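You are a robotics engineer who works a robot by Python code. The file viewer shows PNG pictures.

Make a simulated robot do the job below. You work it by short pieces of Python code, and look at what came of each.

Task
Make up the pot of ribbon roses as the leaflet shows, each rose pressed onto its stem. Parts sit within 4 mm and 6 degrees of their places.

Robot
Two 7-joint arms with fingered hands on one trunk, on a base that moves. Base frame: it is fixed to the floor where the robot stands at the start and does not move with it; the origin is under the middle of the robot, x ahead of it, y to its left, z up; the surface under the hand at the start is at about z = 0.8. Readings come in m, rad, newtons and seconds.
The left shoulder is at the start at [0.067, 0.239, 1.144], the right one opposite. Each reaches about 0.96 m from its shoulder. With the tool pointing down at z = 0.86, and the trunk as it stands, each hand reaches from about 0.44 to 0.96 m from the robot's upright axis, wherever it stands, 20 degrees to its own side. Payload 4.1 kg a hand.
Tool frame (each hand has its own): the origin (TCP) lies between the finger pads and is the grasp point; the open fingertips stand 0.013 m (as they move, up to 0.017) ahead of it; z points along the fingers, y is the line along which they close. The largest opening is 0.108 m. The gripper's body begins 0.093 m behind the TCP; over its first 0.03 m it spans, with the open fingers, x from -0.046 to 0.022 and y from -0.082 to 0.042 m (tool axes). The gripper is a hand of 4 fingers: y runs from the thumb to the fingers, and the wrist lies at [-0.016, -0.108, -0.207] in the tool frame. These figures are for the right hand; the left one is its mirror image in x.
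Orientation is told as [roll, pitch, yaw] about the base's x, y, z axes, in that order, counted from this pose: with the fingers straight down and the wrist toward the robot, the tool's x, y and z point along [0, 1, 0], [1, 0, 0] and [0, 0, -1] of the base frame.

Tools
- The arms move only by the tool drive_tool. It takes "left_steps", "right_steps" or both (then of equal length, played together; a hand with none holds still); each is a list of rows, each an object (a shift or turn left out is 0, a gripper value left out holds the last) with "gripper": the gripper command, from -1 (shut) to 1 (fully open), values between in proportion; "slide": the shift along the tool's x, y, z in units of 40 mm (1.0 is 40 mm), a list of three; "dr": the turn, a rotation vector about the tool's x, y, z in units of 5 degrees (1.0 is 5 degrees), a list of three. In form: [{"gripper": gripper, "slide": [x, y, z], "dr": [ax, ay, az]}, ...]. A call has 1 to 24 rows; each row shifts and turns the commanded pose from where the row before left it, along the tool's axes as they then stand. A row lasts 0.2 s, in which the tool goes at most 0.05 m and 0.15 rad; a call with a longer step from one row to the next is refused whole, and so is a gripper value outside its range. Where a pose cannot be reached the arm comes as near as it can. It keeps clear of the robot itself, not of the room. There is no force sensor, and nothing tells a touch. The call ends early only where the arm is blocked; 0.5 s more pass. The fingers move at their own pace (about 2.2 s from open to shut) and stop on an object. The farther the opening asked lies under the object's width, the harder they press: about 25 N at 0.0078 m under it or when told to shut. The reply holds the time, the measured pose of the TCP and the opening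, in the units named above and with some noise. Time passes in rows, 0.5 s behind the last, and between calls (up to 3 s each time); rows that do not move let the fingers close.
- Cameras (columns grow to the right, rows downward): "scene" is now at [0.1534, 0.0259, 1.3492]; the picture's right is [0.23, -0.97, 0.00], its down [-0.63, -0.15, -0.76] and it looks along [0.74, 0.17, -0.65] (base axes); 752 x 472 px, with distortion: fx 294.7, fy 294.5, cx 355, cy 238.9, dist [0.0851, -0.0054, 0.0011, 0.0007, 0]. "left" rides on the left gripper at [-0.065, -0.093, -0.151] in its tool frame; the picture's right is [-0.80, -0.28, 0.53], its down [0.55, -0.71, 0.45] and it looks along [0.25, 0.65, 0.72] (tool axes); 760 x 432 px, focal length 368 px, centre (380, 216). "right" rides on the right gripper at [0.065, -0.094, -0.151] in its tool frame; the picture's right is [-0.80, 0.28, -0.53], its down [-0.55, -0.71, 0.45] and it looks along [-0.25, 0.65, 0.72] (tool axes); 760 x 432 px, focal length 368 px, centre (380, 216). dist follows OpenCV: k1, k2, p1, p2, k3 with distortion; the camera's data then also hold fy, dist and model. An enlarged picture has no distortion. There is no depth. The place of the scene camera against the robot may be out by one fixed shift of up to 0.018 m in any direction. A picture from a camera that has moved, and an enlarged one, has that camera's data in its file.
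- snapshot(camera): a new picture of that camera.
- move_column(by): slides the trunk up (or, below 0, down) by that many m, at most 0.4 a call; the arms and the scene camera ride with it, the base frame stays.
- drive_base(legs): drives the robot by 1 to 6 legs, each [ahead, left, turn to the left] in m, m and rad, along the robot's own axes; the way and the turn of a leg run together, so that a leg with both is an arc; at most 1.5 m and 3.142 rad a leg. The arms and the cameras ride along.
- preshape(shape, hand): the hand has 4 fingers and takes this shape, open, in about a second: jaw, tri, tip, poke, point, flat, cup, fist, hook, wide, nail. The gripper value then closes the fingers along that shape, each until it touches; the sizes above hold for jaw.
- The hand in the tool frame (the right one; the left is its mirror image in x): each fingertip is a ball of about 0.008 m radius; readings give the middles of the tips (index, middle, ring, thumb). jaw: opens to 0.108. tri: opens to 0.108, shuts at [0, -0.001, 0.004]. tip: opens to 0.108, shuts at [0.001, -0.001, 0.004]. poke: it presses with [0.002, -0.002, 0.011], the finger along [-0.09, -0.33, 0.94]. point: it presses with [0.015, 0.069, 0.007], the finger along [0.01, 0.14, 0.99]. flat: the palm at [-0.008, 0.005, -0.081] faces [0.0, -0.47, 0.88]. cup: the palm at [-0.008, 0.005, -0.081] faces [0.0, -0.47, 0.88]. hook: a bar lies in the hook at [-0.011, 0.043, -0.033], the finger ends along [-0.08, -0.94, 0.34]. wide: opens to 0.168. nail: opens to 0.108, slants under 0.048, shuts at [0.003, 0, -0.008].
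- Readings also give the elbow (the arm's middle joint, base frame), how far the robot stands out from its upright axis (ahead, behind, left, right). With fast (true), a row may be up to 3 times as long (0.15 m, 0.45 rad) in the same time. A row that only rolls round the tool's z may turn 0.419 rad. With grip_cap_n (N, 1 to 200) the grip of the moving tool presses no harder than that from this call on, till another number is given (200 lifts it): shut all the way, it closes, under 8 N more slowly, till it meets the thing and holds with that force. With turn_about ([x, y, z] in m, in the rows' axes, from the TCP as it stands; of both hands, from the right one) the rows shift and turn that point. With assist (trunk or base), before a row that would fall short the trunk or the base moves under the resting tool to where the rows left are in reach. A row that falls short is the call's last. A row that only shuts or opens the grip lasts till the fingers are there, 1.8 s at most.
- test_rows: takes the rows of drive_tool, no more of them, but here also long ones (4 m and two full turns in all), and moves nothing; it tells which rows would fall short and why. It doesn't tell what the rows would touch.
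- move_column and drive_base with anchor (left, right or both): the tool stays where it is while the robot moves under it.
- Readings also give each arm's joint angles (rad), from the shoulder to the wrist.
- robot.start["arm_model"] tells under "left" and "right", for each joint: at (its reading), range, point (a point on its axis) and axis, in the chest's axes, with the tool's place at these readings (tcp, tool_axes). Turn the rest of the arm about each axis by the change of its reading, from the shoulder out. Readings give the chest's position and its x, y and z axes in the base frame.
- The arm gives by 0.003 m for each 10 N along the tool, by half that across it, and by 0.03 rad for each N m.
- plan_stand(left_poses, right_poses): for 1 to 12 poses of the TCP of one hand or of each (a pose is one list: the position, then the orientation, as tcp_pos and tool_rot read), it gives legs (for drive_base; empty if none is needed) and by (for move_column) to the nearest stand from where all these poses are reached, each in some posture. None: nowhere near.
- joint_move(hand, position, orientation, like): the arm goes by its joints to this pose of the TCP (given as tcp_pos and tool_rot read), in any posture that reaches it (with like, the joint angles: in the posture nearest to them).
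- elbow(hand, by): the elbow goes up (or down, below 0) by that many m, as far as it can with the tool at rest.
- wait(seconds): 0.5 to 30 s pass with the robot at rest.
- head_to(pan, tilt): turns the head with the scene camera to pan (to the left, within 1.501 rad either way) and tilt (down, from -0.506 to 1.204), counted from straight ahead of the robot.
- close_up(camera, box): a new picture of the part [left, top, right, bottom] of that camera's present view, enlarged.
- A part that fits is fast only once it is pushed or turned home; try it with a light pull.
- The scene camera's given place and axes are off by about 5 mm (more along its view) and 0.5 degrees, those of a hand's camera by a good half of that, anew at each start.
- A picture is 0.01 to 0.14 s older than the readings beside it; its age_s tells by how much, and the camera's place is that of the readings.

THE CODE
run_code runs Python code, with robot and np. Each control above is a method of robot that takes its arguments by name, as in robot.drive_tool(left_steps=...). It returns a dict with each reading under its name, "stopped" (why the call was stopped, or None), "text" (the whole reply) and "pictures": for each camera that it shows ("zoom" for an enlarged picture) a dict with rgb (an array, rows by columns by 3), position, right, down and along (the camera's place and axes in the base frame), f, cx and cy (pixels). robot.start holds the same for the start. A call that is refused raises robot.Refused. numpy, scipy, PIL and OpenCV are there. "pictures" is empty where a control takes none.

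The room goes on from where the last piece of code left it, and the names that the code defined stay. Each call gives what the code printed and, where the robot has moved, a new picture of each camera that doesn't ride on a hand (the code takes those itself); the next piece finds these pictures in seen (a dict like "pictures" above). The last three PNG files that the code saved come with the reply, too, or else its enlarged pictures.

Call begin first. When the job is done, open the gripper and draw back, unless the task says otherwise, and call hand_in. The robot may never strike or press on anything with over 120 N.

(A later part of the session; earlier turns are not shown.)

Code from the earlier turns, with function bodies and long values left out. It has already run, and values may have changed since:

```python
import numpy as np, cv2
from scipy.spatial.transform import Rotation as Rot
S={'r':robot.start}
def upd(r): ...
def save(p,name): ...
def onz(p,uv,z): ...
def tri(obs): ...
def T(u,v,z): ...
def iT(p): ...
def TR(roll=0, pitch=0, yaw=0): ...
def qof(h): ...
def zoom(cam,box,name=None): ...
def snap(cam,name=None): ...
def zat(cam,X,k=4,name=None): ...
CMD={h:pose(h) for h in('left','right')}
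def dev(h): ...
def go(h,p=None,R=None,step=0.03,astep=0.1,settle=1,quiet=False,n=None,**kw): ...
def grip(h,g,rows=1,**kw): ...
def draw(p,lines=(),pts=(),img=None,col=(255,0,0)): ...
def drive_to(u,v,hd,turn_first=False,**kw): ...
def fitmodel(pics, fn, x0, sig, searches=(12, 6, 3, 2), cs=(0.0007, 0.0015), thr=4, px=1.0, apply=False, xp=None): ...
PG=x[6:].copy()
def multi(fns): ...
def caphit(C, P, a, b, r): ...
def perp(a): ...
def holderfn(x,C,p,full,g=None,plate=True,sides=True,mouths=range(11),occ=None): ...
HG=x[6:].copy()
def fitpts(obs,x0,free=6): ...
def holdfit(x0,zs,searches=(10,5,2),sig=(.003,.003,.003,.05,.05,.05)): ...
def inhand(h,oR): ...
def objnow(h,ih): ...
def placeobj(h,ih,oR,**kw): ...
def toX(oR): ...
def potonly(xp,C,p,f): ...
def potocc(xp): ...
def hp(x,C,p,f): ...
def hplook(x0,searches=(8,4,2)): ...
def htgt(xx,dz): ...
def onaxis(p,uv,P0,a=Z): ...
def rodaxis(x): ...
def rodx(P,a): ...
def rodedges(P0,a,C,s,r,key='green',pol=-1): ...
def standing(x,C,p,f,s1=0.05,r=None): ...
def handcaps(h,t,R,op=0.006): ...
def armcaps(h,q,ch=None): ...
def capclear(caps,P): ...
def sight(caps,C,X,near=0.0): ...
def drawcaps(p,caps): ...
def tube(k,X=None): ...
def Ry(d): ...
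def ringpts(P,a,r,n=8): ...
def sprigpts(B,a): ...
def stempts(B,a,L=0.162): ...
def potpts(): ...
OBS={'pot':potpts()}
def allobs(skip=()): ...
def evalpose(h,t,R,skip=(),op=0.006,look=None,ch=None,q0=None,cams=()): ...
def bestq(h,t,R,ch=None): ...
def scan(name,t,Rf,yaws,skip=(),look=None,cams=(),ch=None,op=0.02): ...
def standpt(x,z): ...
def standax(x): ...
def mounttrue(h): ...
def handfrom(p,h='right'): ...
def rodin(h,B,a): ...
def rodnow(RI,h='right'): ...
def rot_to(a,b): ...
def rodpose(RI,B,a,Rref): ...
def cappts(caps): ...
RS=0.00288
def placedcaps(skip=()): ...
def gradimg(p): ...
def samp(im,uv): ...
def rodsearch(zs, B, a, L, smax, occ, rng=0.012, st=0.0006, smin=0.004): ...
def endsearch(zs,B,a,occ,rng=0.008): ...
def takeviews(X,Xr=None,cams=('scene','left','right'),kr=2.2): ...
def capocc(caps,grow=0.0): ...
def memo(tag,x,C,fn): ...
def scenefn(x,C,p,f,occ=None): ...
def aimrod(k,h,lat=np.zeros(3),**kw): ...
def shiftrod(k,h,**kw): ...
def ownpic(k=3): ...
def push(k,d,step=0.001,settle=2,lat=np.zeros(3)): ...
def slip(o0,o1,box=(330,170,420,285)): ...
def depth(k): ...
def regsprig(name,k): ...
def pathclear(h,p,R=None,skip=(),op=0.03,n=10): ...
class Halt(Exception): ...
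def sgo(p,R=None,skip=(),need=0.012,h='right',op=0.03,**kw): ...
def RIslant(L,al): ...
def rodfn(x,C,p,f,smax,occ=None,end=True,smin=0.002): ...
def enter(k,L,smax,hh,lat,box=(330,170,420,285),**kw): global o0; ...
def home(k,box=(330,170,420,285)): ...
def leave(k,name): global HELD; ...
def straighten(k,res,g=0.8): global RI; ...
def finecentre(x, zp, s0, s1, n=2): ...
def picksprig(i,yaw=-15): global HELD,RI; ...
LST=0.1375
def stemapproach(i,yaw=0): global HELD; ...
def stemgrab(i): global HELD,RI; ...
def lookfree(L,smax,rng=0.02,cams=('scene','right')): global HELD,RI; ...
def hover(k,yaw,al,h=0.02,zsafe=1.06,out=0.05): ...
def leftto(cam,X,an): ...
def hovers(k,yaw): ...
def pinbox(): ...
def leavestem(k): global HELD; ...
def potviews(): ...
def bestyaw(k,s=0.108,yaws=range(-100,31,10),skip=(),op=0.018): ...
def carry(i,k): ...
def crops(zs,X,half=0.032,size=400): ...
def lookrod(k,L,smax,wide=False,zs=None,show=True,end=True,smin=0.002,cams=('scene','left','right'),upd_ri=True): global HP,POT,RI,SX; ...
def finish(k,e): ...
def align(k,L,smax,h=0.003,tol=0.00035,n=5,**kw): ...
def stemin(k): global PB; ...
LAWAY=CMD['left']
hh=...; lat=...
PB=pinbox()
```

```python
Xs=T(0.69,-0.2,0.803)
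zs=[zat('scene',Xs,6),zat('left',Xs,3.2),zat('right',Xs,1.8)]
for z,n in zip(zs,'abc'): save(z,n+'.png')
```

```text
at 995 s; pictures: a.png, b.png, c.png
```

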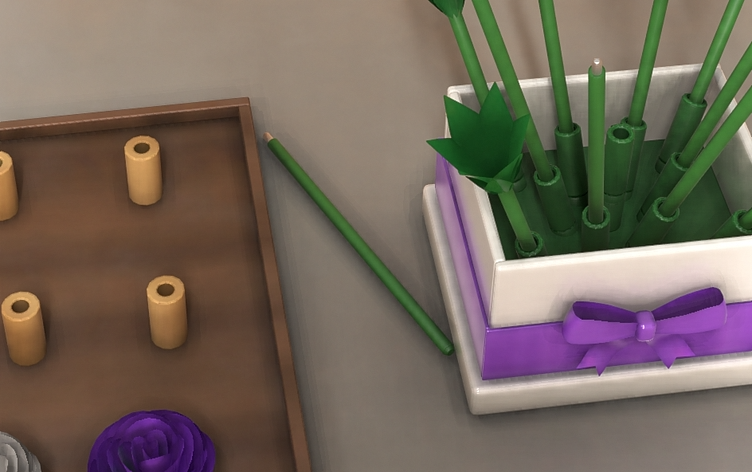

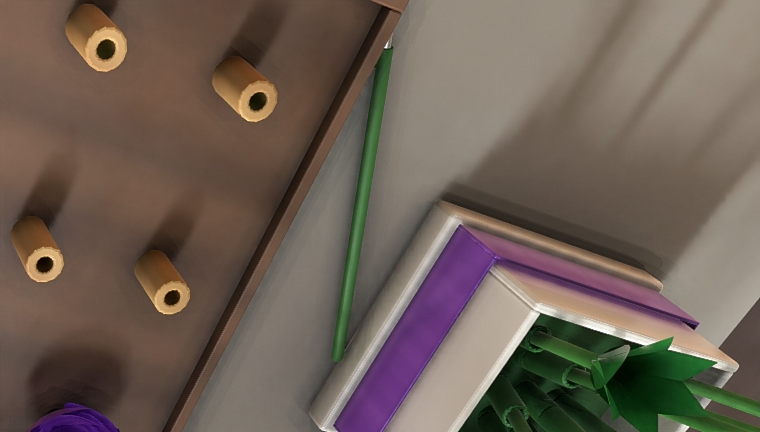

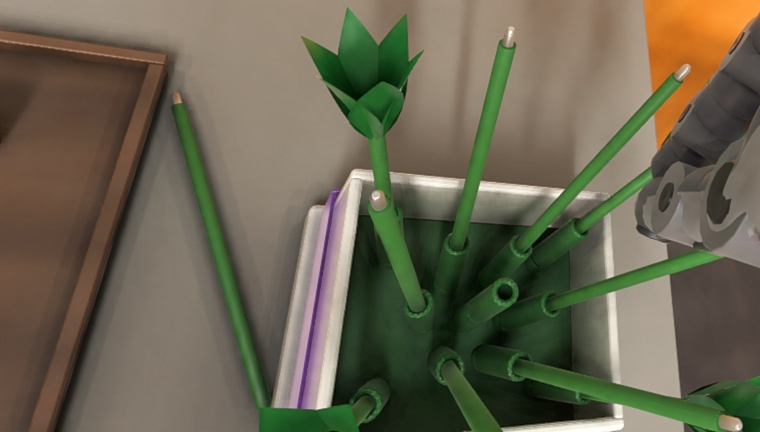

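```python
s,l,r=zs
G,e=tri([(s,(272,143)),(l,(387,47)),(r,(179,105))]);print('green top',iT(G),e)
Bq,e=tri([(s,(448,351)),(l,(338,360))]);print('bottom',iT(Bq),e,np.linalg.norm(G-Bq))
Cq,e=tri([(s,(249,98)),(r,(166,54))]);print('tray corner top',iT(Cq),e)
for uv in [(311,470),(280,290)]: print(iT(onz(s,uv,iT(Cq)[2])))
for k in ['L7','L10','S1','S2','pot']:
    P=np.array([iT(p) for p in OBS[k]]);print(k,P.min(0).round(3),P.max(0).round(3))
print(PG,HG)
print(robot.start['text'])
```

```text
green top [ 0.7553 -0.1592  0.8043] [0.17, 0.59, 0.75]
bottom [ 0.6193 -0.2203  0.8053] [0.1, 0.1] 0.1490705106880906
tray corner top [ 0.7763 -0.1499  0.8156] [0.52, 0.52]
[ 0.56   -0.1541  0.8156]
[ 0.6536 -0.1521  0.8156]
L7 [ 0.68  -0.251  0.877] [ 0.724 -0.201  0.981]
L10 [ 0.569 -0.251  0.877] [ 0.614 -0.201  0.982]
S1 [ 0.644 -0.266  0.878] [ 0.65  -0.223  1.002]
S2 [ 0.67  -0.281  0.878] [ 0.708 -0.256  1.002]
pot [ 0.594 -0.352  0.831] [ 0.7   -0.231  0.899]
[0.053  0.0607 0.0048 0.0839 0.0598 0.0678 0.0157 0.039  0.002 ] [0.0469 0.0548 0.0055 0.0589 0.019  0.0291 0.0385 0.0281 0.0349 0.036  0.0448 0.0383 0.0058 0.0033]
time: 0.0
left_tcp_pos: [0.4282, 0.5226, 1.0705]
left_tool_rot: [0.0, 0.003, 0.001]
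left_opening: 0.1076
left_shape: jaw
left_fingertips: [[-0.009, 0.0611, 0.0044], [0.0093, 0.0622, 0.004], [0.0281, 0.0624, 0.0], [0.0075, -0.061, 0.0014]]
left_joint angles: [-0.162, 1.311, 0.764, 2.314, 1.428, -1.637, 0.518]
left_elbow: [0.0585, 0.6134, 1.065]
right_tcp_pos: [0.6536, 0.0853, 1.105]
right_tool_rot: [-0.001, 0.002, 0.001]
right_opening: 0.1076
right_shape: jaw
right_fingertips: [[0.009, 0.0608, 0.0051], [-0.0098, 0.0618, 0.0042], [-0.0283, 0.0617, 0.0], [-0.0078, -0.0609, 0.0022]]
right_joint angles: [1.759, 0.501, -1.1, 1.353, -1.99, 1.587, -1.963]
right_elbow: [0.4617, -0.2534, 1.2655]
trunk travel left (down, up): [-0.65, 0.29]
robot x, y, heading: [0.0024, -0.0014, -0.001]
stands out: [0.736, 0.289, 0.693, 0.322]
chest position: [0.0047, 0.0035, 1.1432]
chest axes: [[1.0, 0.0, -0.0034], [0.0, 1.0, -0.0022], [0.0034, 0.0022, 1.0]]
head pan, tilt: [0.227, 0.698]
at 995 s; pictures: none, as the robot has not moved
```

```python
FB=Bq.copy();FA=(G-Bq);FA[2]=0;FA/=np.linalg.norm(FA);FB[2]=0.804
go('right',CMD['right'][0]+[0,0,0.05],step=0.02)
go('left',*LAWAY)
upd(robot.preshape(shape='nail',hand='right'))
for g in(-0.4,-0.7):
    r=grip('right',g,rows=2,grip_cap_n=5);print(r['right_opening'],r['right_fingertips'])
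ang=np.degrees(np.arctan2(iT(FA)[1],iT(FA)[0]));print(ang)
for s_ in(0.075,0.085,0.095,0.105):
    t=FB+FA*s_;t[2]=0.803
    for lean in (0,8):
        R=TR(0,0,ang-90)@Rot.from_euler('x',lean,degrees=True).as_matrix();b=bestq('right',t,R)
        caps=handcaps('right',t,R,0.018)+armcaps('right',b[1])
        print(s_,lean,iT(t).round(3),iT(R[:,2]).round(2),b[0].round(2),b[1].round(2),{k:round(capclear(caps,OBS[k])*1000) for k in('pot','L7','L10','S1')})
z=snap('right','a.png')
```

```text
0.0324 [[0.0013, 0.0244, -0.0072], [-0.0097, -0.0047, -0.0509], [-0.0268, -0.0077, -0.0593], [-0.0014, -0.0244, -0.0083]]
0.0151 [[0.0023, 0.016, -0.0071], [-0.0097, -0.0047, -0.0509], [-0.027, -0.0079, -0.0598], [0.0008, -0.0178, -0.008]]
24.199168249043787
0.075 0 [ 0.688 -0.19   0.803] [ 0.  0. -1.] 0.56 [ 1.47  0.35 -1.78  1.   -1.92  1.45 -0.93] {'pot': -17, 'L7': -15, 'L10': 38, 'S1': 17}
0.075 8 [ 0.688 -0.19   0.803] [-0.06  0.13 -0.99] 0.63 [ 1.44  0.42 -1.72  1.01 -1.86  1.38 -1.  ] {'pot': -27, 'L7': -22, 'L10': 26, 'S1': 16}
0.085 0 [ 0.697 -0.186  0.803] [ 0.  0. -1.] 0.57 [ 1.47  0.33 -1.77  0.94 -1.92  1.44 -0.96] {'pot': -14, 'L7': -10, 'L10': 47, 'S1': 27}
0.085 8 [ 0.697 -0.186  0.803] [-0.06  0.13 -0.99] 0.63 [ 1.44  0.4  -1.71  0.96 -1.86  1.38 -1.04] {'pot': -25, 'L7': -16, 'L10': 35, 'S1': 25}
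0.095 0 [ 0.706 -0.181  0.803] [ 0.  0. -1.] 0.57 [ 1.46  0.31 -1.76  0.88 -1.92  1.44 -1.  ] {'pot': -10, 'L7': -3, 'L10': 51, 'S1': 36}
0.095 8 [ 0.706 -0.181  0.803] [-0.06  0.13 -0.99] 0.63 [ 1.44  0.37 -1.7   0.9  -1.86  1.38 -1.07] {'pot': -19, 'L7': -8, 'L10': 44, 'S1': 32}
0.105 0 [ 0.715 -0.177  0.803] [ 0.  0. -1.] 0.57 [ 1.46  0.28 -1.75  0.82 -1.92  1.43 -1.04] {'pot': -3, 'L7': 5, 'L10': 54, 'S1': 46}
0.105 8 [ 0.715 -0.177  0.803] [-0.06  0.13 -0.99] 0.63 [ 1.43  0.35 -1.69  0.84 -1.86  1.37 -1.11] {'pot': -10, 'L7': 1, 'L10': 50, 'S1': 33}
at 1006 s; pictures: scene, a.png
```

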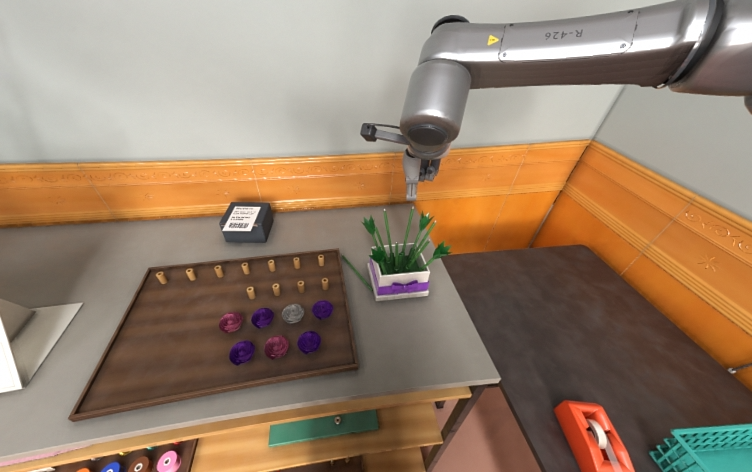

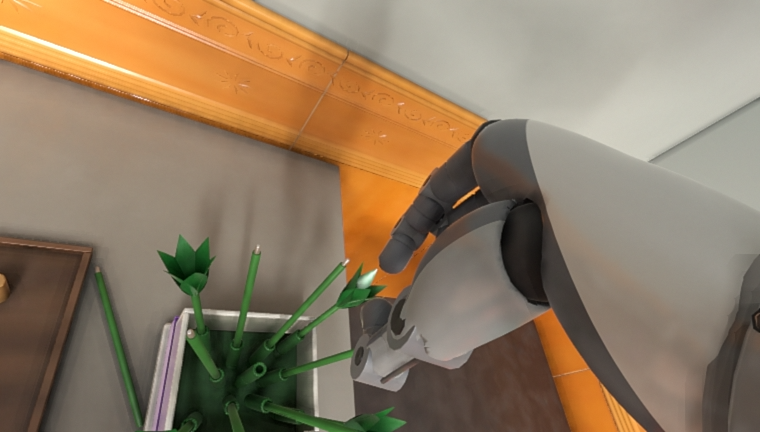

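```python
p,R=CMD['right']
z1=zat('scene',p+[0,0,0.02],6,'a.png');z2=zoom('right',[300,200,490,400],'b.png')
def leanR(yaw,ly,lx): return TR(0,0,yaw)@Rot.from_euler('y',ly,degrees=True).as_matrix()@Rot.from_euler('x',lx,degrees=True).as_matrix()
for s_ in(0.09,0.1):
    t=FB+FA*s_;t[2]=0.803
    for ly in (0,-10,-20,-30):
      for lx in (0,-6):
        R=leanR(ang-90,ly,lx);b=bestq('right',t,R)
        caps=handcaps('right',t,R,0.018);ac=armcaps('right',b[1])
        print(s_,ly,lx,iT(R[:,2]).round(2),b[0].round(2),b[1].round(2),{k:round(capclear(caps,OBS[k])*1000) for k in('pot','L7','L10','S1')},round(capclear(ac,allobs())*1000))
```

```text
0.09 0 0 [ 0.  0. -1.] 0.57 [ 1.47  0.32 -1.77  0.91 -1.92  1.44 -0.98] {'pot': -12, 'L7': -7, 'L10': 52, 'S1': 32} 41
0.09 0 -6 [ 0.04 -0.1  -0.99] 0.52 [ 1.48  0.26 -1.82  0.89 -1.96  1.49 -0.94] {'pot': -3, 'L7': 0, 'L10': 60, 'S1': 34} 55
0.09 -10 0 [-0.16 -0.07 -0.98] 0.48 [ 1.45  0.21 -1.77  0.66 -1.84  1.53 -1.23] {'pot': -3, 'L7': 6, 'L10': 73, 'S1': 48} 44
0.09 -10 -6 [-0.11 -0.17 -0.98] 0.45 [ 1.46  0.16 -1.81  0.65 -1.89  1.56 -1.2 ] {'pot': 1, 'L7': 10, 'L10': 77, 'S1': 50} 61
0.09 -20 0 [-0.31 -0.14 -0.94] 0.18 [ 1.4   0.02 -1.59  0.22 -2.    1.63 -1.58] {'pot': 4, 'L7': 20, 'L10': 87, 'S1': 64} 53
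0.09 -20 -6 [-0.27 -0.23 -0.93] 0.19 [ 1.4  -0.02 -1.62  0.23 -2.07  1.64 -1.55] {'pot': 7, 'L7': 23, 'L10': 87, 'S1': 66} 66
Traceback (most recent call last):
  File "code152", line 9, in <module>
    caps=handcaps('right',t,R,0.018);ac=armcaps('right',b[1])
                                                        ~^^^
TypeError: 'NoneType' object is not subscriptable
at 1006 s; pictures: a.png, b.png
```

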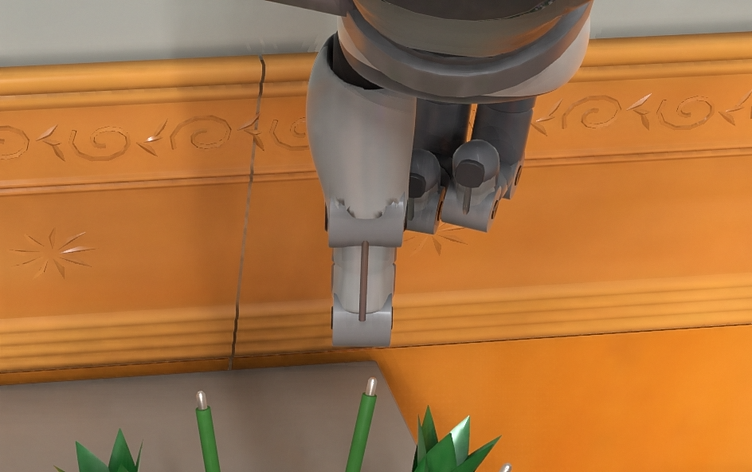

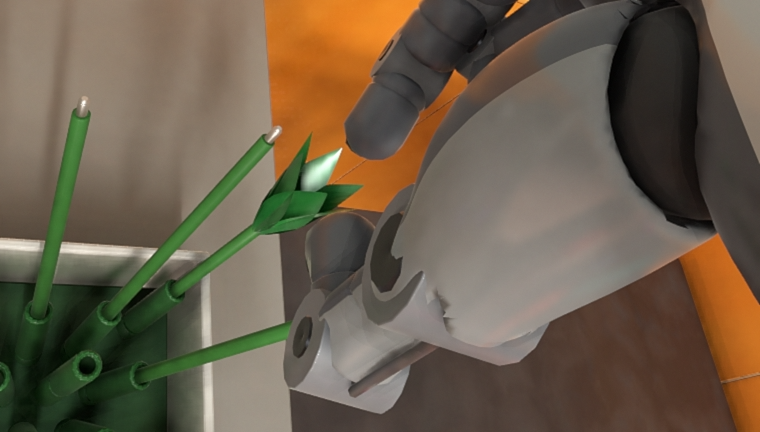

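```python
upd(robot.preshape(shape='tip',hand='right'));r=grip('right',-0.76,rows=2);print(r['right_opening'],r['right_fingertips'])
print(iT(CMD['left'][0]),iT(CMD['right'][0]),S['r']['chest position'])
drive_to(0.0,0.0,0)
upd(robot.head_to(pan=-0.22,tilt=0.72))
for s_ in(0.095,0.1):
    t=FB+FA*s_;t[2]=0.812
    for ly in (-15,-20,-25):
      for lx in (0,-4):
        R=leanR(ang-90,ly,lx);b=bestq('right',t,R)
        if b is None: continue
        caps=handcaps('right',t,R,0.013);ac=armcaps('right',b[1])
        print(s_,ly,lx,b[0].round(2),b[1].round(2),{k:round(capclear(caps,OBS[k])*1000) for k in('pot','L7','L10','S1')},round(capclear(ac,allobs())*1000))
```

```text
0.0142 [[0.001, 0.0124, 0.0045], [-0.0097, -0.0047, -0.0509], [-0.027, -0.0079, -0.0598], [0.0005, -0.0147, 0.0033]]
[0.5206 0.3602 1.2681] [ 0.6472 -0.2974  1.0804] [0.0191, -0.0905, 1.2128]
base [-0.0031  0.0018  0.3438] None
0.095 -15 0 0.48 [ 1.45  0.38 -1.8   0.75 -1.82  1.52 -1.34] {'pot': 2, 'L7': 11, 'L10': 86, 'S1': 59} 50
0.095 -15 -4 0.47 [ 1.46  0.36 -1.83  0.76 -1.86  1.54 -1.31] {'pot': 4, 'L7': 13, 'L10': 86, 'S1': 60} 60
0.095 -20 0 0.43 [ 1.43  0.31 -1.81  0.6  -1.8   1.57 -1.47] {'pot': 5, 'L7': 18, 'L10': 89, 'S1': 66} 55
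0.095 -20 -4 0.42 [ 1.44  0.29 -1.83  0.62 -1.84  1.59 -1.44] {'pot': 7, 'L7': 19, 'L10': 89, 'S1': 67} 65
0.095 -25 0 0.37 [ 1.41  0.22 -1.79  0.41 -1.81  1.63 -1.63] {'pot': 8, 'L7': 25, 'L10': 92, 'S1': 70} 62
0.095 -25 -4 0.38 [ 1.42  0.21 -1.82  0.45 -1.85  1.63 -1.59] {'pot': 10, 'L7': 27, 'L10': 93, 'S1': 70} 71
0.1 -15 0 0.48 [ 1.44  0.37 -1.79  0.72 -1.82  1.52 -1.36] {'pot': 7, 'L7': 14, 'L10': 91, 'S1': 64} 52
0.1 -15 -4 0.47 [ 1.45  0.34 -1.82  0.73 -1.86  1.54 -1.33] {'pot': 8, 'L7': 16, 'L10': 90, 'S1': 65} 62
0.1 -20 0 0.43 [ 1.43  0.29 -1.8   0.56 -1.81  1.57 -1.5 ] {'pot': 9, 'L7': 21, 'L10': 94, 'S1': 71} 58
0.1 -20 -4 0.42 [ 1.44  0.27 -1.82  0.58 -1.85  1.59 -1.46] {'pot': 11, 'L7': 23, 'L10': 94, 'S1': 72} 67
0.1 -25 0 0.31 [ 1.39  0.2  -1.68  0.35 -1.93  1.64 -1.66] {'pot': 13, 'L7': 29, 'L10': 97, 'S1': 74} 65
0.1 -25 -4 0.36 [ 1.4   0.19 -1.71  0.39 -1.96  1.65 -1.62] {'pot': 14, 'L7': 30, 'L10': 97, 'S1': 75} 73
at 1013 s; pictures: scene
```

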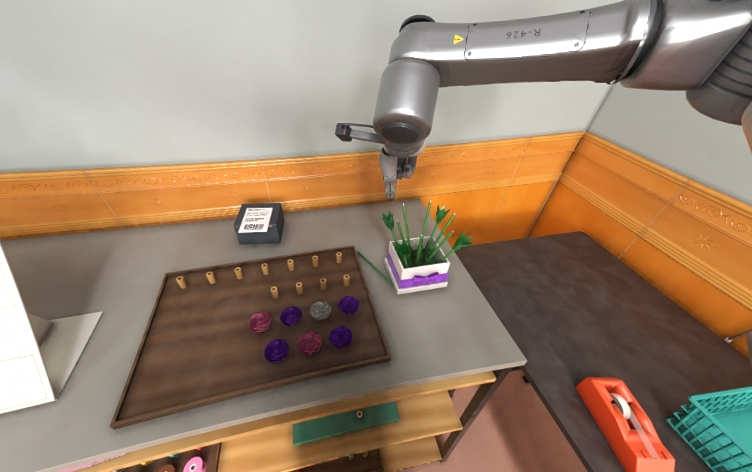

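```python
Rp=leanR(ang-90,-20,-4);tp_=FB+FA*0.1;tp_[2]=0.812
sgo(T(0.70,-0.14,1.08),Rp,settle=0)
sgo(tp_+T(0.005,0.02,0.12),need=0.01,op=0.014,step=0.025,settle=0)
sgo(tp_+T(0,0.003,0.04),need=0.008,op=0.014,step=0.02,settle=3)
print(qof('right'))
def ovl(z,extra=()):
    p,R=CMD['right'];ft=np.array(S['r']['right_fingertips'])
    return draw(z,[[FB,FB+FA*0.158]]+list(extra),[p+R@ft[0],p+R@ft[3]])
zs=[zat('scene',tp_,6),zat('right',tp_,2)]
save(ovl(zs[0]),'a.png');save(ovl(zs[1]),'b.png')
```

```text
Traceback (most recent call last):
  File "code154", line 3, in <module>
    sgo(tp_+T(0.005,0.02,0.12),need=0.01,op=0.014,step=0.025,settle=0)
    ~~~^^^^^^^^^^^^^^^^^^^^^^^^^^^^^^^^^^^^^^^^^^^^^^^^^^^^^^^^^^^^^^^
  File "code105", line 13, in sgo
    if c<need: raise Halt('clearance %.1f mm'%(c*1000))
               ^^^^^^^^^^^^^^^^^^^^^^^^^^^^^^^^^^^^^^^^
Halt: clearance 0.7 mm
at 1015 s; pictures: scene
```

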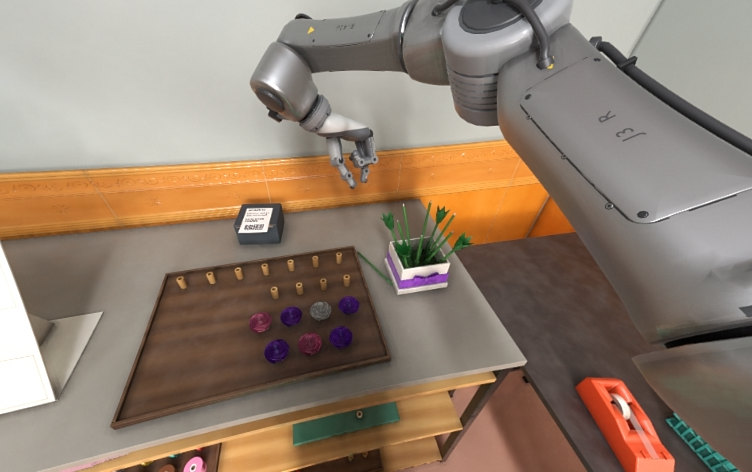

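```python
sgo(tp_+T(0.01,0.045,0.12),need=0.01,op=0.014,step=0.025,settle=0)
sgo(tp_+T(0.005,0.025,0.055),need=0.01,op=0.014,step=0.02,settle=0)
sgo(tp_+T(0,0.003,0.025),need=0.007,op=0.014,step=0.015,settle=3)
print(qof('right'))
def ovl(z,extra=()):
    p,R=CMD['right'];ft=np.array(S['r']['right_fingertips'])
    return draw(z,[[FB,FB+FA*0.158]]+list(extra),[p+R@ft[0],p+R@ft[3]])
zs=[zat('scene',tp_,6),zat('right',tp_,2)]
save(ovl(zs[0]),'a.png');save(ovl(zs[1]),'b.png')
```

```text
[ 1.503  0.318 -1.892  0.677 -1.759  1.592 -1.422]
at 1020 s; pictures: scene, a.png, b.png
```

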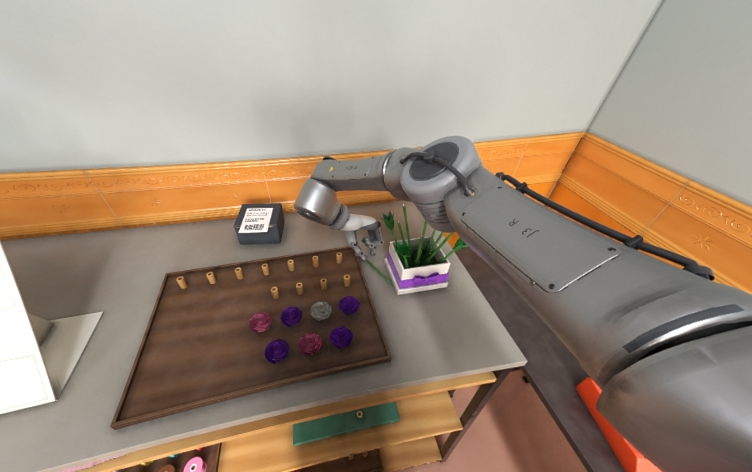

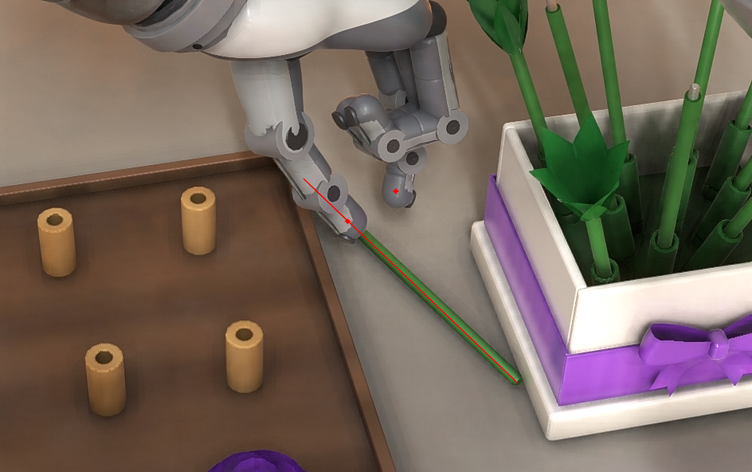

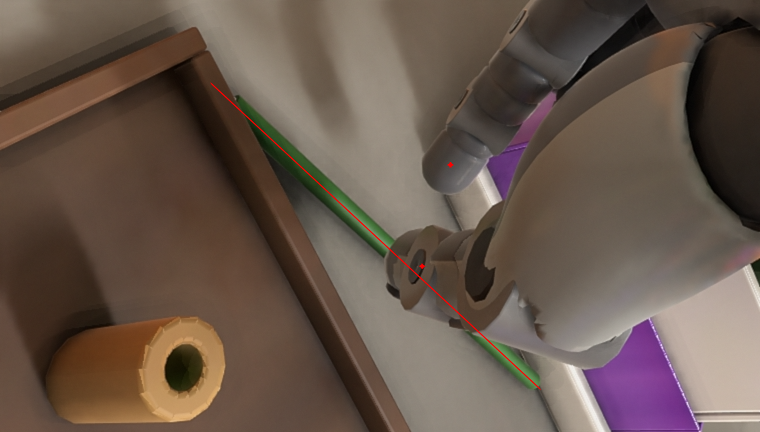

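```python
sgo(tp_+T(0,-0.001,0.004),need=-0.01,op=0.014,step=0.008,settle=3);print(dev('right'))
zs=[zat('scene',tp_,6),zat('right',tp_,2.5)]
save(ovl(zs[0]),'a.png');save(ovl(zs[1]),'b.png')
```

```text
(array([-0.0575,  0.7035, -0.    ]), array([-1.7169,  2.663 , -2.6777]))
at 1022 s; pictures: scene, a.png, b.png
```

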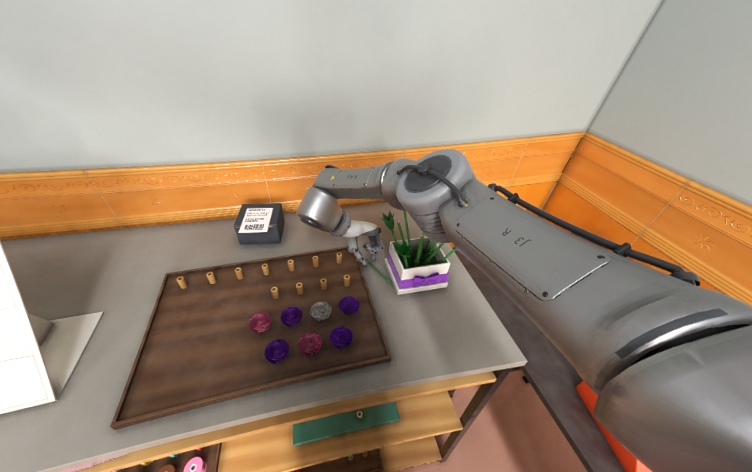

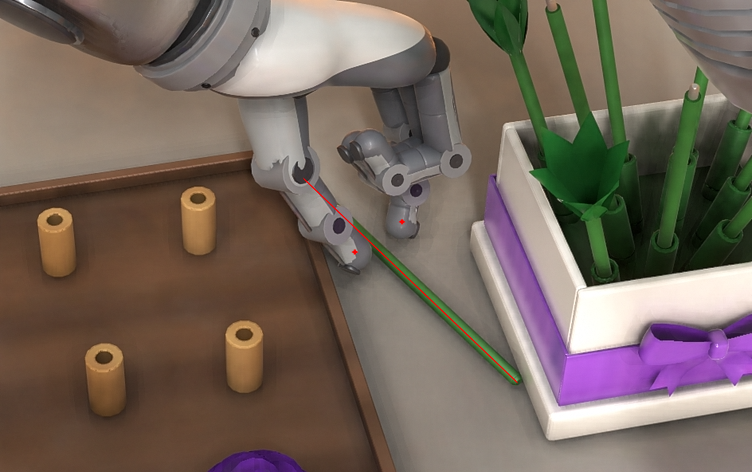

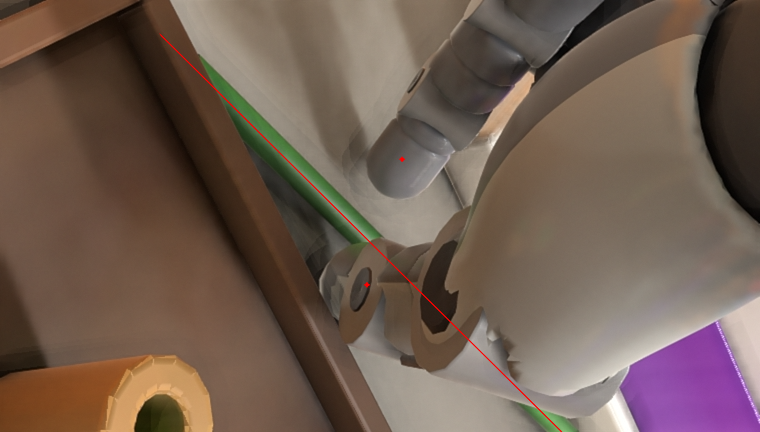

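```python
print(capclear(armcaps('right',qof('right')),allobs()))
def meanpose(h='right',n=4):
    ps=[]
    for i in range(n): ps.append(np.array(upd(robot.wait(seconds=0.5))[h+'_tcp_pos']))
    return np.mean(ps,0)
for zt in(0.8135,0.812,0.811):
    p=CMD['right'][0].copy();p[2]=zt;go('right',p,step=0.002,settle=2,quiet=True);d=(meanpose(n=3)-p)*1000;print(zt,d.round(1),np.array(S['r']['right_fingertips'])[[0,3]].round(4).tolist())
    if d[2]>0.8: break
save(ovl(zat('right',tp_,2.5)),'a.png')
```

```text
0.06392523737816952
0.8135 [0.5 0.3 0.9] [[0.0012, 0.0136, 0.0035], [0.001, -0.0156, 0.0038]]
at 1024 s; pictures: scene, a.png
```

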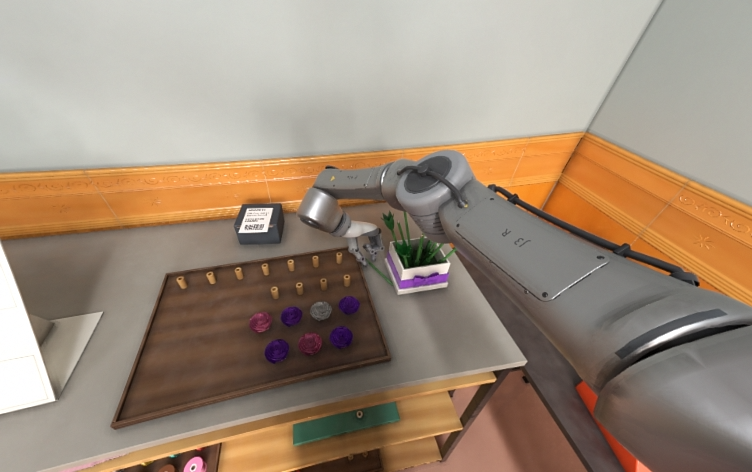

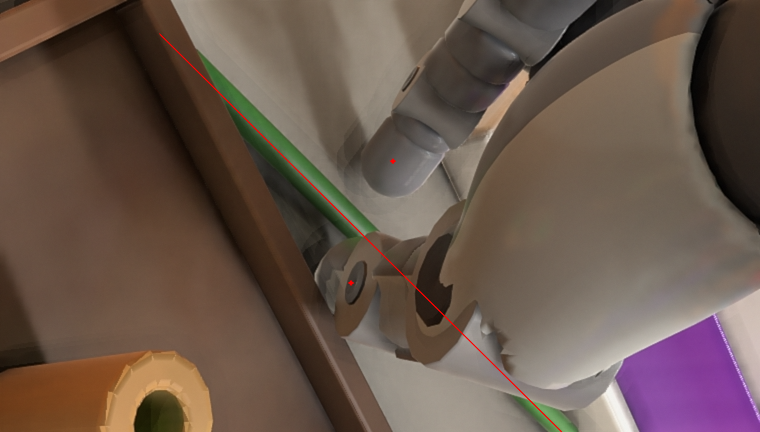

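```python
p=CMD['right'][0].copy();p[2]=0.8113;go('right',p,step=0.002,settle=2,quiet=True);d=(meanpose(n=3)-p)*1000;print(d.round(1),np.array(S['r']['right_fingertips'])[[0,3]].round(4).tolist())
save(ovl(zat('right',tp_,2.5)),'a.png')
r=grip('right',-1,rows=3,grip_cap_n=5);print(r['right_opening'],np.array(S['r']['right_fingertips'])[[0,3]].round(4).tolist(),dev('right'))
save(ovl(zat('right',tp_,2.5)),'b.png');save(ovl(zat('scene',tp_,6)),'c.png')
```

```text
[-0.2  0.6  3.6] [[0.0012, 0.0136, 0.0035], [0.0002, -0.0149, 0.0028]]
0.0002 [[0.0021, 0.0035, 0.0028], [0.0007, -0.0057, 0.0027]] (array([0.6672, 2.185 , 1.4   ]), array([ 0.9482,  1.7223, -3.5451]))
at 1029 s; pictures: scene, a.png, b.png, c.png
```

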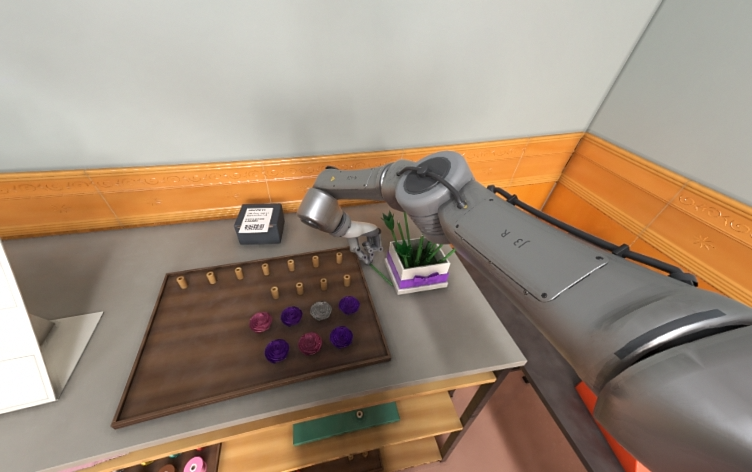

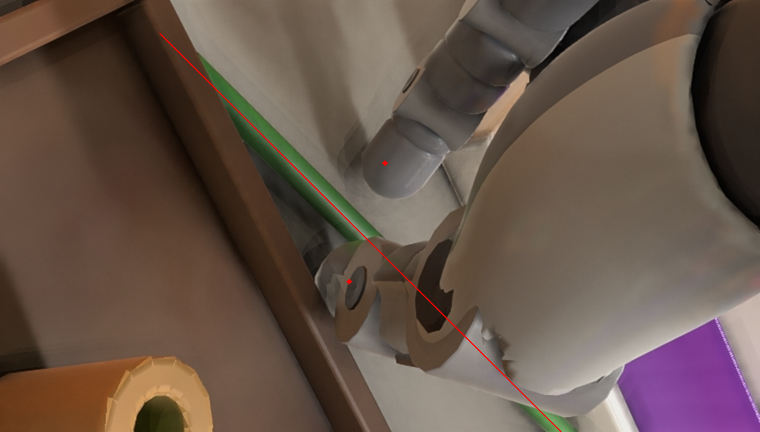

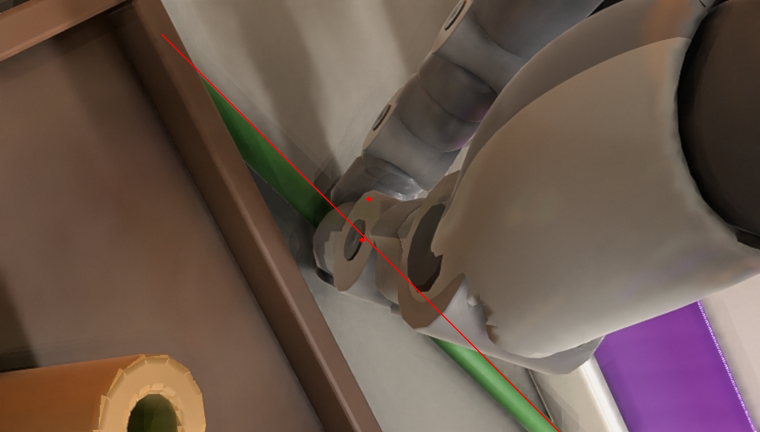

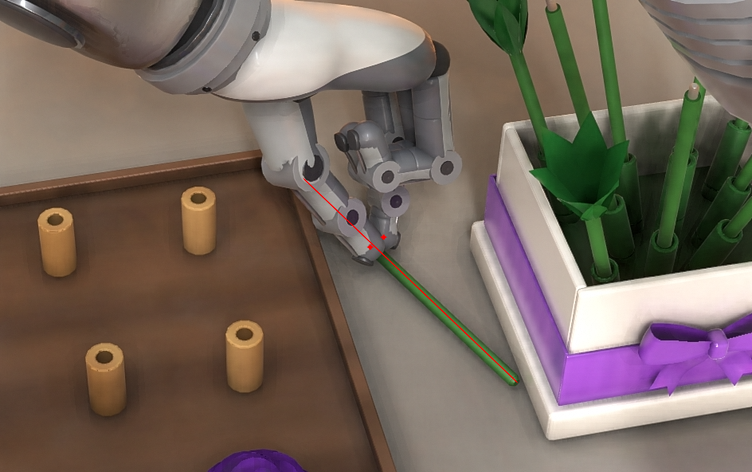

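```python
go('right',CMD['right'][0]+[0,0,0.011],step=0.004,settle=2);r=S['r'];print(r['right_opening'],np.array(S['r']['right_fingertips'])[[0,3]].round(4).tolist(),dev('right'))
save(ovl(zat('right',tp_,2.5)),'b.png');save(ovl(zat('scene',tp_,6)),'c.png')
```

```text
0.0002 [[0.0026, 0.0043, 0.0033], [0.0022, -0.005, 0.0027]] (array([0.0467, 1.1925, 1.2   ]), array([-0.8574,  0.8622, -3.5462]))
at 1030 s; pictures: scene, b.png, c.png
```

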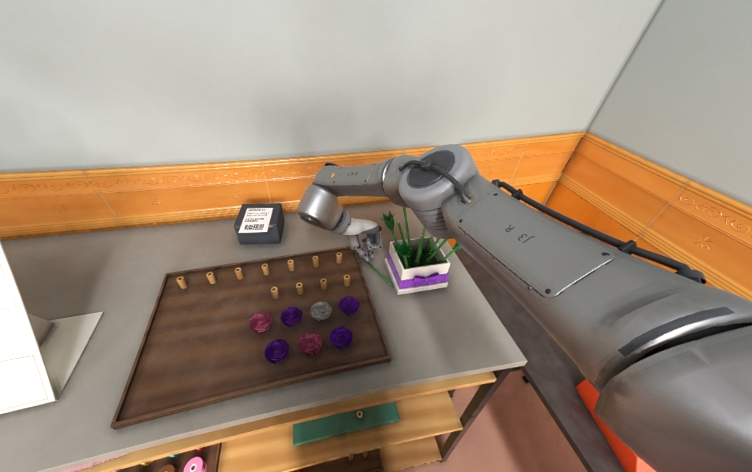

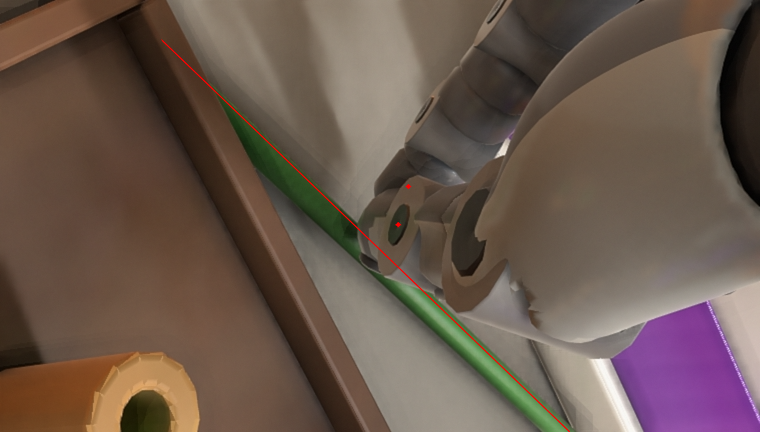

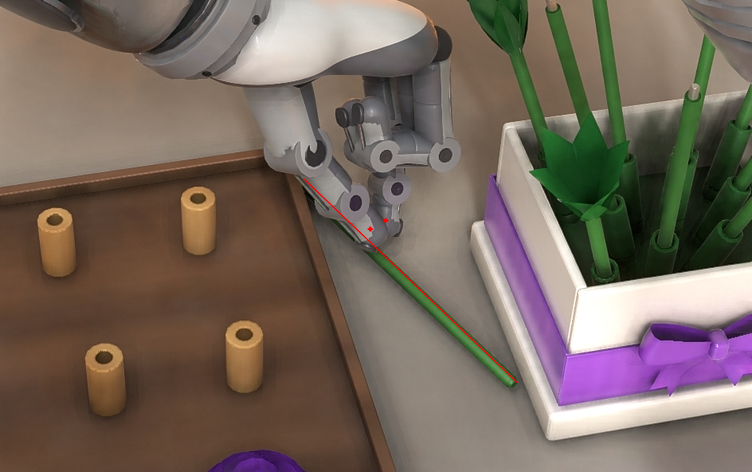

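```python
def flatstem(zs,B,a,z=0.8048,srange=(0.004,0.146),occ=None,ends=True):
    # x: u,v of foot, heading
    def fn(x,C,p,f):
        Bx=T(x[0],x[1],x[3]);ax=T(np.cos(x[2]),np.sin(x[2]),0)
        e=rodedges(Bx,ax,C,np.linspace(*srange,30),RS,'green',-1)
        if occ is not None and f: e[3]=e[3]&~occ(C,e[0])
        return [e]
    b=iT(B);aa=iT(a)
    x,info=fitmodel(zs,multi(fn),[b[0],b[1],np.arctan2(aa[1],aa[0]),z],[.003,.003,.05,.0005],searches=(14,6,3))
    return T(x[0],x[1],x[3]),T(np.cos(x[2]),np.sin(x[2]),0),info
zs=[zat('scene',tp_,6),zat('right',tp_,2.0)]
B2,a2,info=flatstem(zs,FB+T(0,0.002,0),FA,srange=(0.004,0.12),occ=capocc(handcaps('right',*CMD['right']),0.002));print(iT(B2),np.degrees(np.arctan2(*iT(a2)[1::-1])),info)
for yaw,ly,lx in[(-66,-20,-4),(-80,-15,-12),(-90,-10,-15),(-90,0,-15),(-85,-10,-18)]:
    o=[]
    for u in(0.71,0.67,0.63,0.59,0.55,0.50):
        t=T(u,-0.178,0.817);R=leanR(yaw,ly,lx);b=bestq('right',t,R)
        if b is None: o.append(None);continue
        o.append((round(b[0],2),round(capclear(handcaps('right',t,R,0.0),allobs())*1000),round(capclear(armcaps('right',b[1]),allobs())*1000)))
    print(yaw,ly,lx,[tuple(float(x) for x in k) if k else None for k in o])
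```

```text
[ 0.6191 -0.2179  0.8047] 24.648127549388416 [('scene', 46, 46, 0.42), ('right', 12, 12, 0.25)]
-66 -20 -4 [(0.42, 11.0, 68.0), (0.41, 6.0, 72.0), (0.41, 6.0, 73.0), (0.41, 6.0, 67.0), (0.41, 11.0, 74.0), (0.42, 39.0, 93.0)]
-80 -15 -12 [(0.37, 11.0, 83.0), (0.36, 10.0, 87.0), (0.35, 10.0, 88.0), (0.36, 11.0, 82.0), (0.36, 17.0, 88.0), (0.37, 49.0, 105.0)]
-90 -10 -15 [(0.21, 13.0, 86.0), (0.29, 13.0, 92.0), (0.3, 13.0, 96.0), (0.31, 13.0, 88.0), (0.33, 23.0, 92.0), (0.34, 56.0, 108.0)]
-90 0 -15 [(0.36, 13.0, 90.0), (0.35, 13.0, 97.0), (0.35, 13.0, 90.0), (0.35, 15.0, 89.0), (0.36, 34.0, 98.0), (0.37, 69.0, 120.0)]
-85 -10 -18 [(0.32, 15.0, 97.0), (0.31, 15.0, 102.0), (0.31, 15.0, 100.0), (0.31, 17.0, 96.0), (0.32, 27.0, 102.0), (0.33, 59.0, 120.0)]
at 1030 s; pictures: 1965_zoom.png, 1966_zoom.png
```

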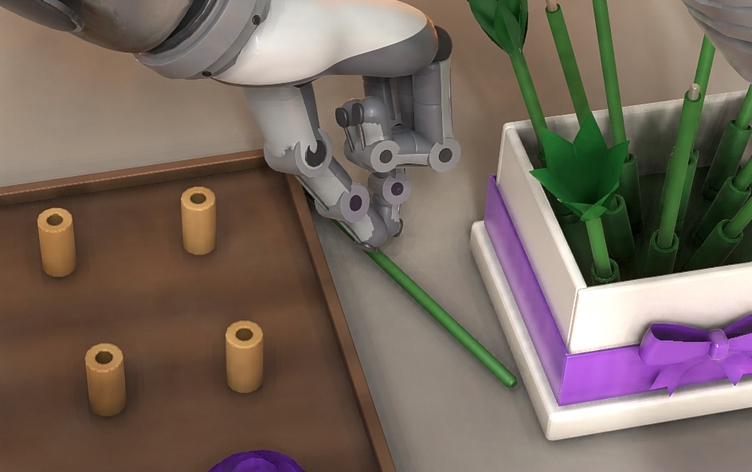

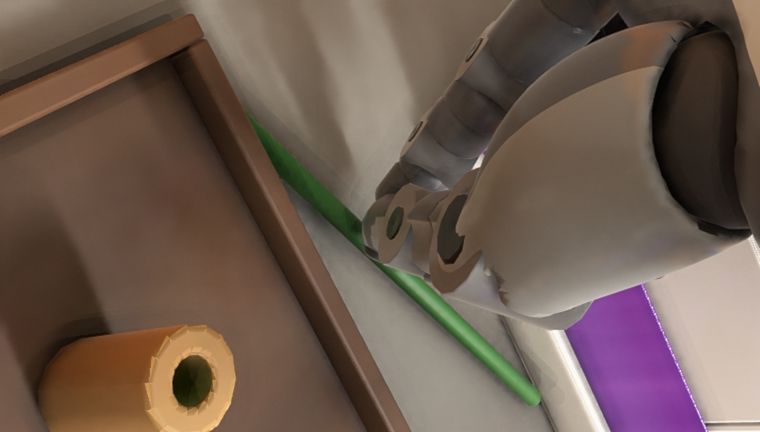

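```python
Rd=leanR(-72,-18,-8);gc=np.array([0.002,-0.0005,0.003])
c=B2+a2*0.098;c[2]=0.8147
pd=c-Rd@gc
sgo(pd+[0,0,0.006],Rd,need=-0.01,op=0.0,step=0.004,astep=0.04,settle=2);print((meanpose(n=3)-CMD['right'][0])*1000)
go('right',pd-[0,0,0.0025],step=0.002,settle=2,quiet=True);print((meanpose(n=3)-CMD['right'][0])*1000,S['r']['right_fingertips'])
z0=zat('scene',T(0.66,-0.19,0.81),6)
go('right',CMD['right'][0]+T(-0.025,-0.002,0),step=0.005,settle=2,quiet=True);print(dev('right'))
z1=zat('scene',T(0.66,-0.19,0.81),6);save(z0,'a.png');save(z1,'b.png');save(zat('right',CMD['right'][0],2),'c.png')
```

```text
[0.2487 0.3579 0.3904]
[-0.3513  0.8913  0.2904] [[0.0026, 0.0043, 0.0033], [-0.0095, -0.0044, -0.0581], [-0.0271, -0.0066, -0.0657], [0.0004, -0.0061, 0.003]]
(array([-0.6991,  0.4818,  0.5904]), array([-2.8956,  4.1588,  2.5759]))
at 1039 s; pictures: scene, a.png, b.png, c.png
```

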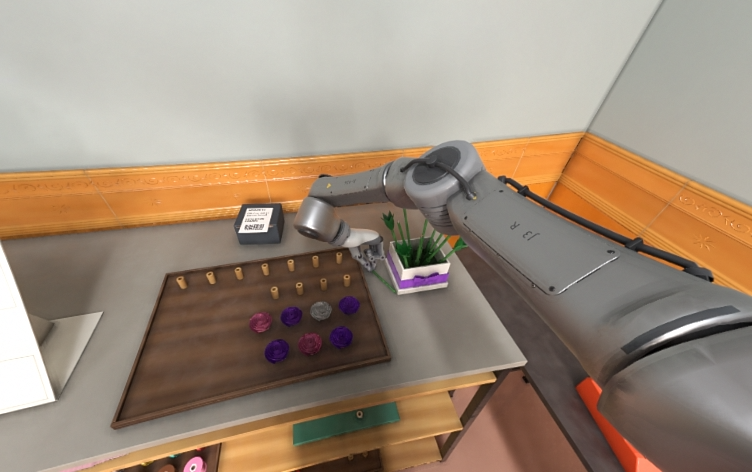

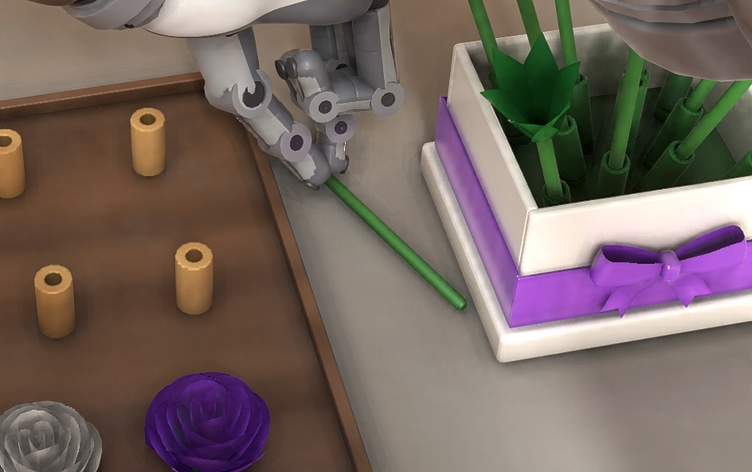

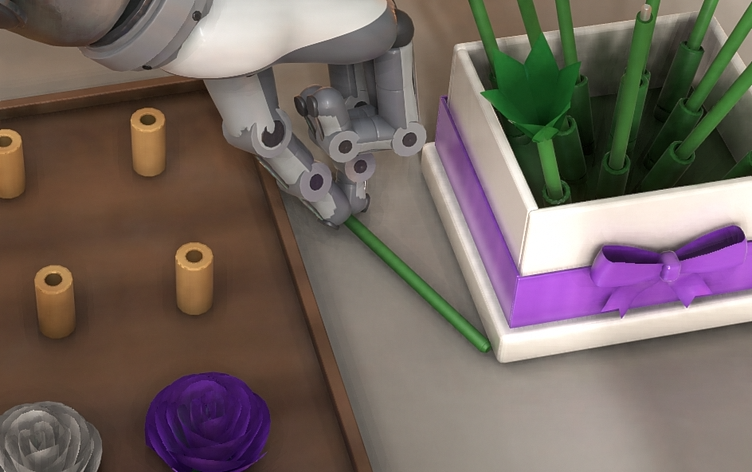

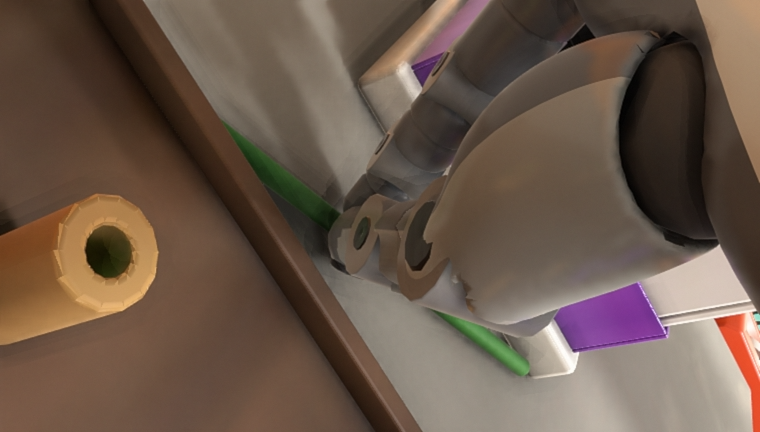

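```python
sgo(CMD['right'][0]+T(-0.06,-0.0015,0),need=-0.01,op=0,step=0.007,settle=1,quiet=True);print(dev('right'),capclear(handcaps('right',*CMD['right'],0),allobs()))
save(zat('scene',T(0.62,-0.19,0.81),5),'a.png');save(zat('right',CMD['right'][0],2),'b.png')
```

```text
(array([-1.1947, -0.2564,  0.5904]), array([-2.1999,  2.3019,  3.8418])) 0.00510203411343391
at 1041 s; pictures: scene, a.png, b.png
```

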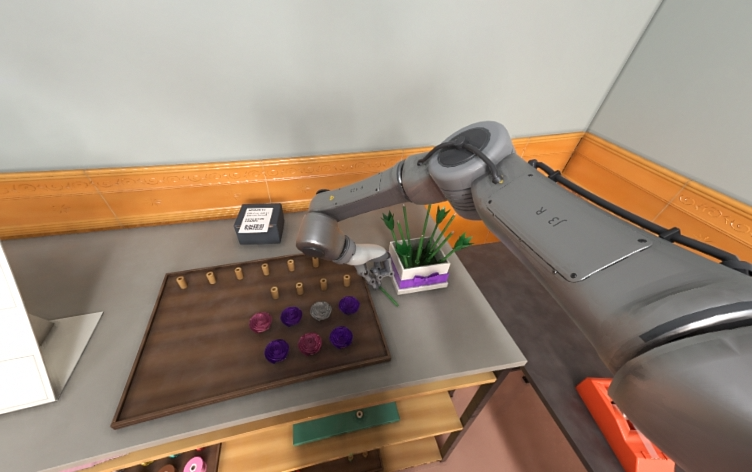

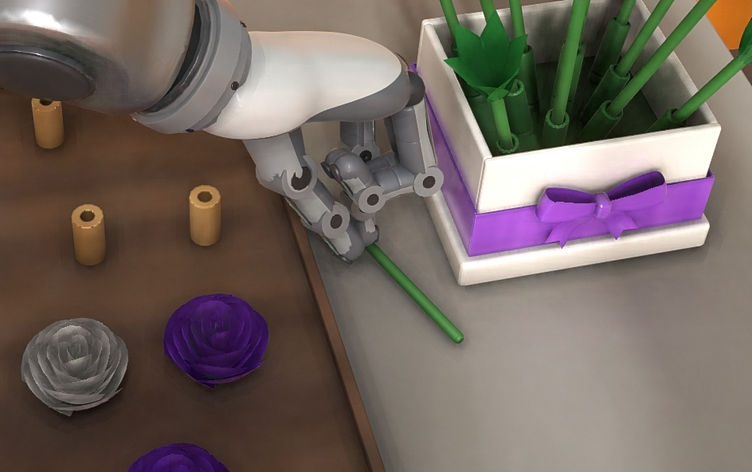

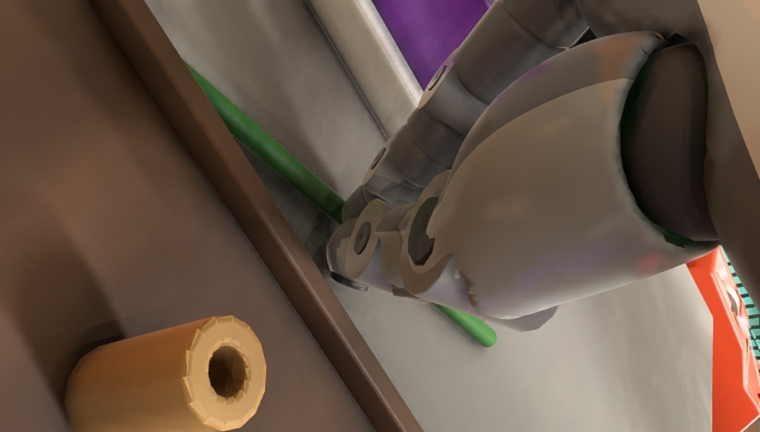

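```python
sgo(CMD['right'][0]+T(-0.075,-0.002,0),need=-0.01,op=0,step=0.007,settle=1,quiet=True);print(dev('right'),iT(CMD['right'][0]))
save(zat('scene',T(0.54,-0.19,0.81),4),'a.png')
sgo(CMD['right'][0]+T(-0.035,-0.022,0),need=-0.01,op=0,step=0.005,settle=1,quiet=True);print(dev('right'),iT(CMD['right'][0]),capclear(handcaps('right',*CMD['right'],0),allobs()))
save(zat('scene',T(0.52,-0.19,0.81),4),'b.png');save(zat('right',CMD['right'][0],1.5),'c.png')
```

```text
(array([-0.7724,  1.0753,  1.9904]), array([-3.2389,  5.0899,  0.4429])) [ 0.5473 -0.1829  0.8157]
(array([-0.7883,  0.7851,  0.6904]), array([-3.2439,  5.0866,  2.4429])) [ 0.5123 -0.2049  0.8157] 0.025640234811976484
at 1050 s; pictures: scene, a.png, b.png, c.png
```

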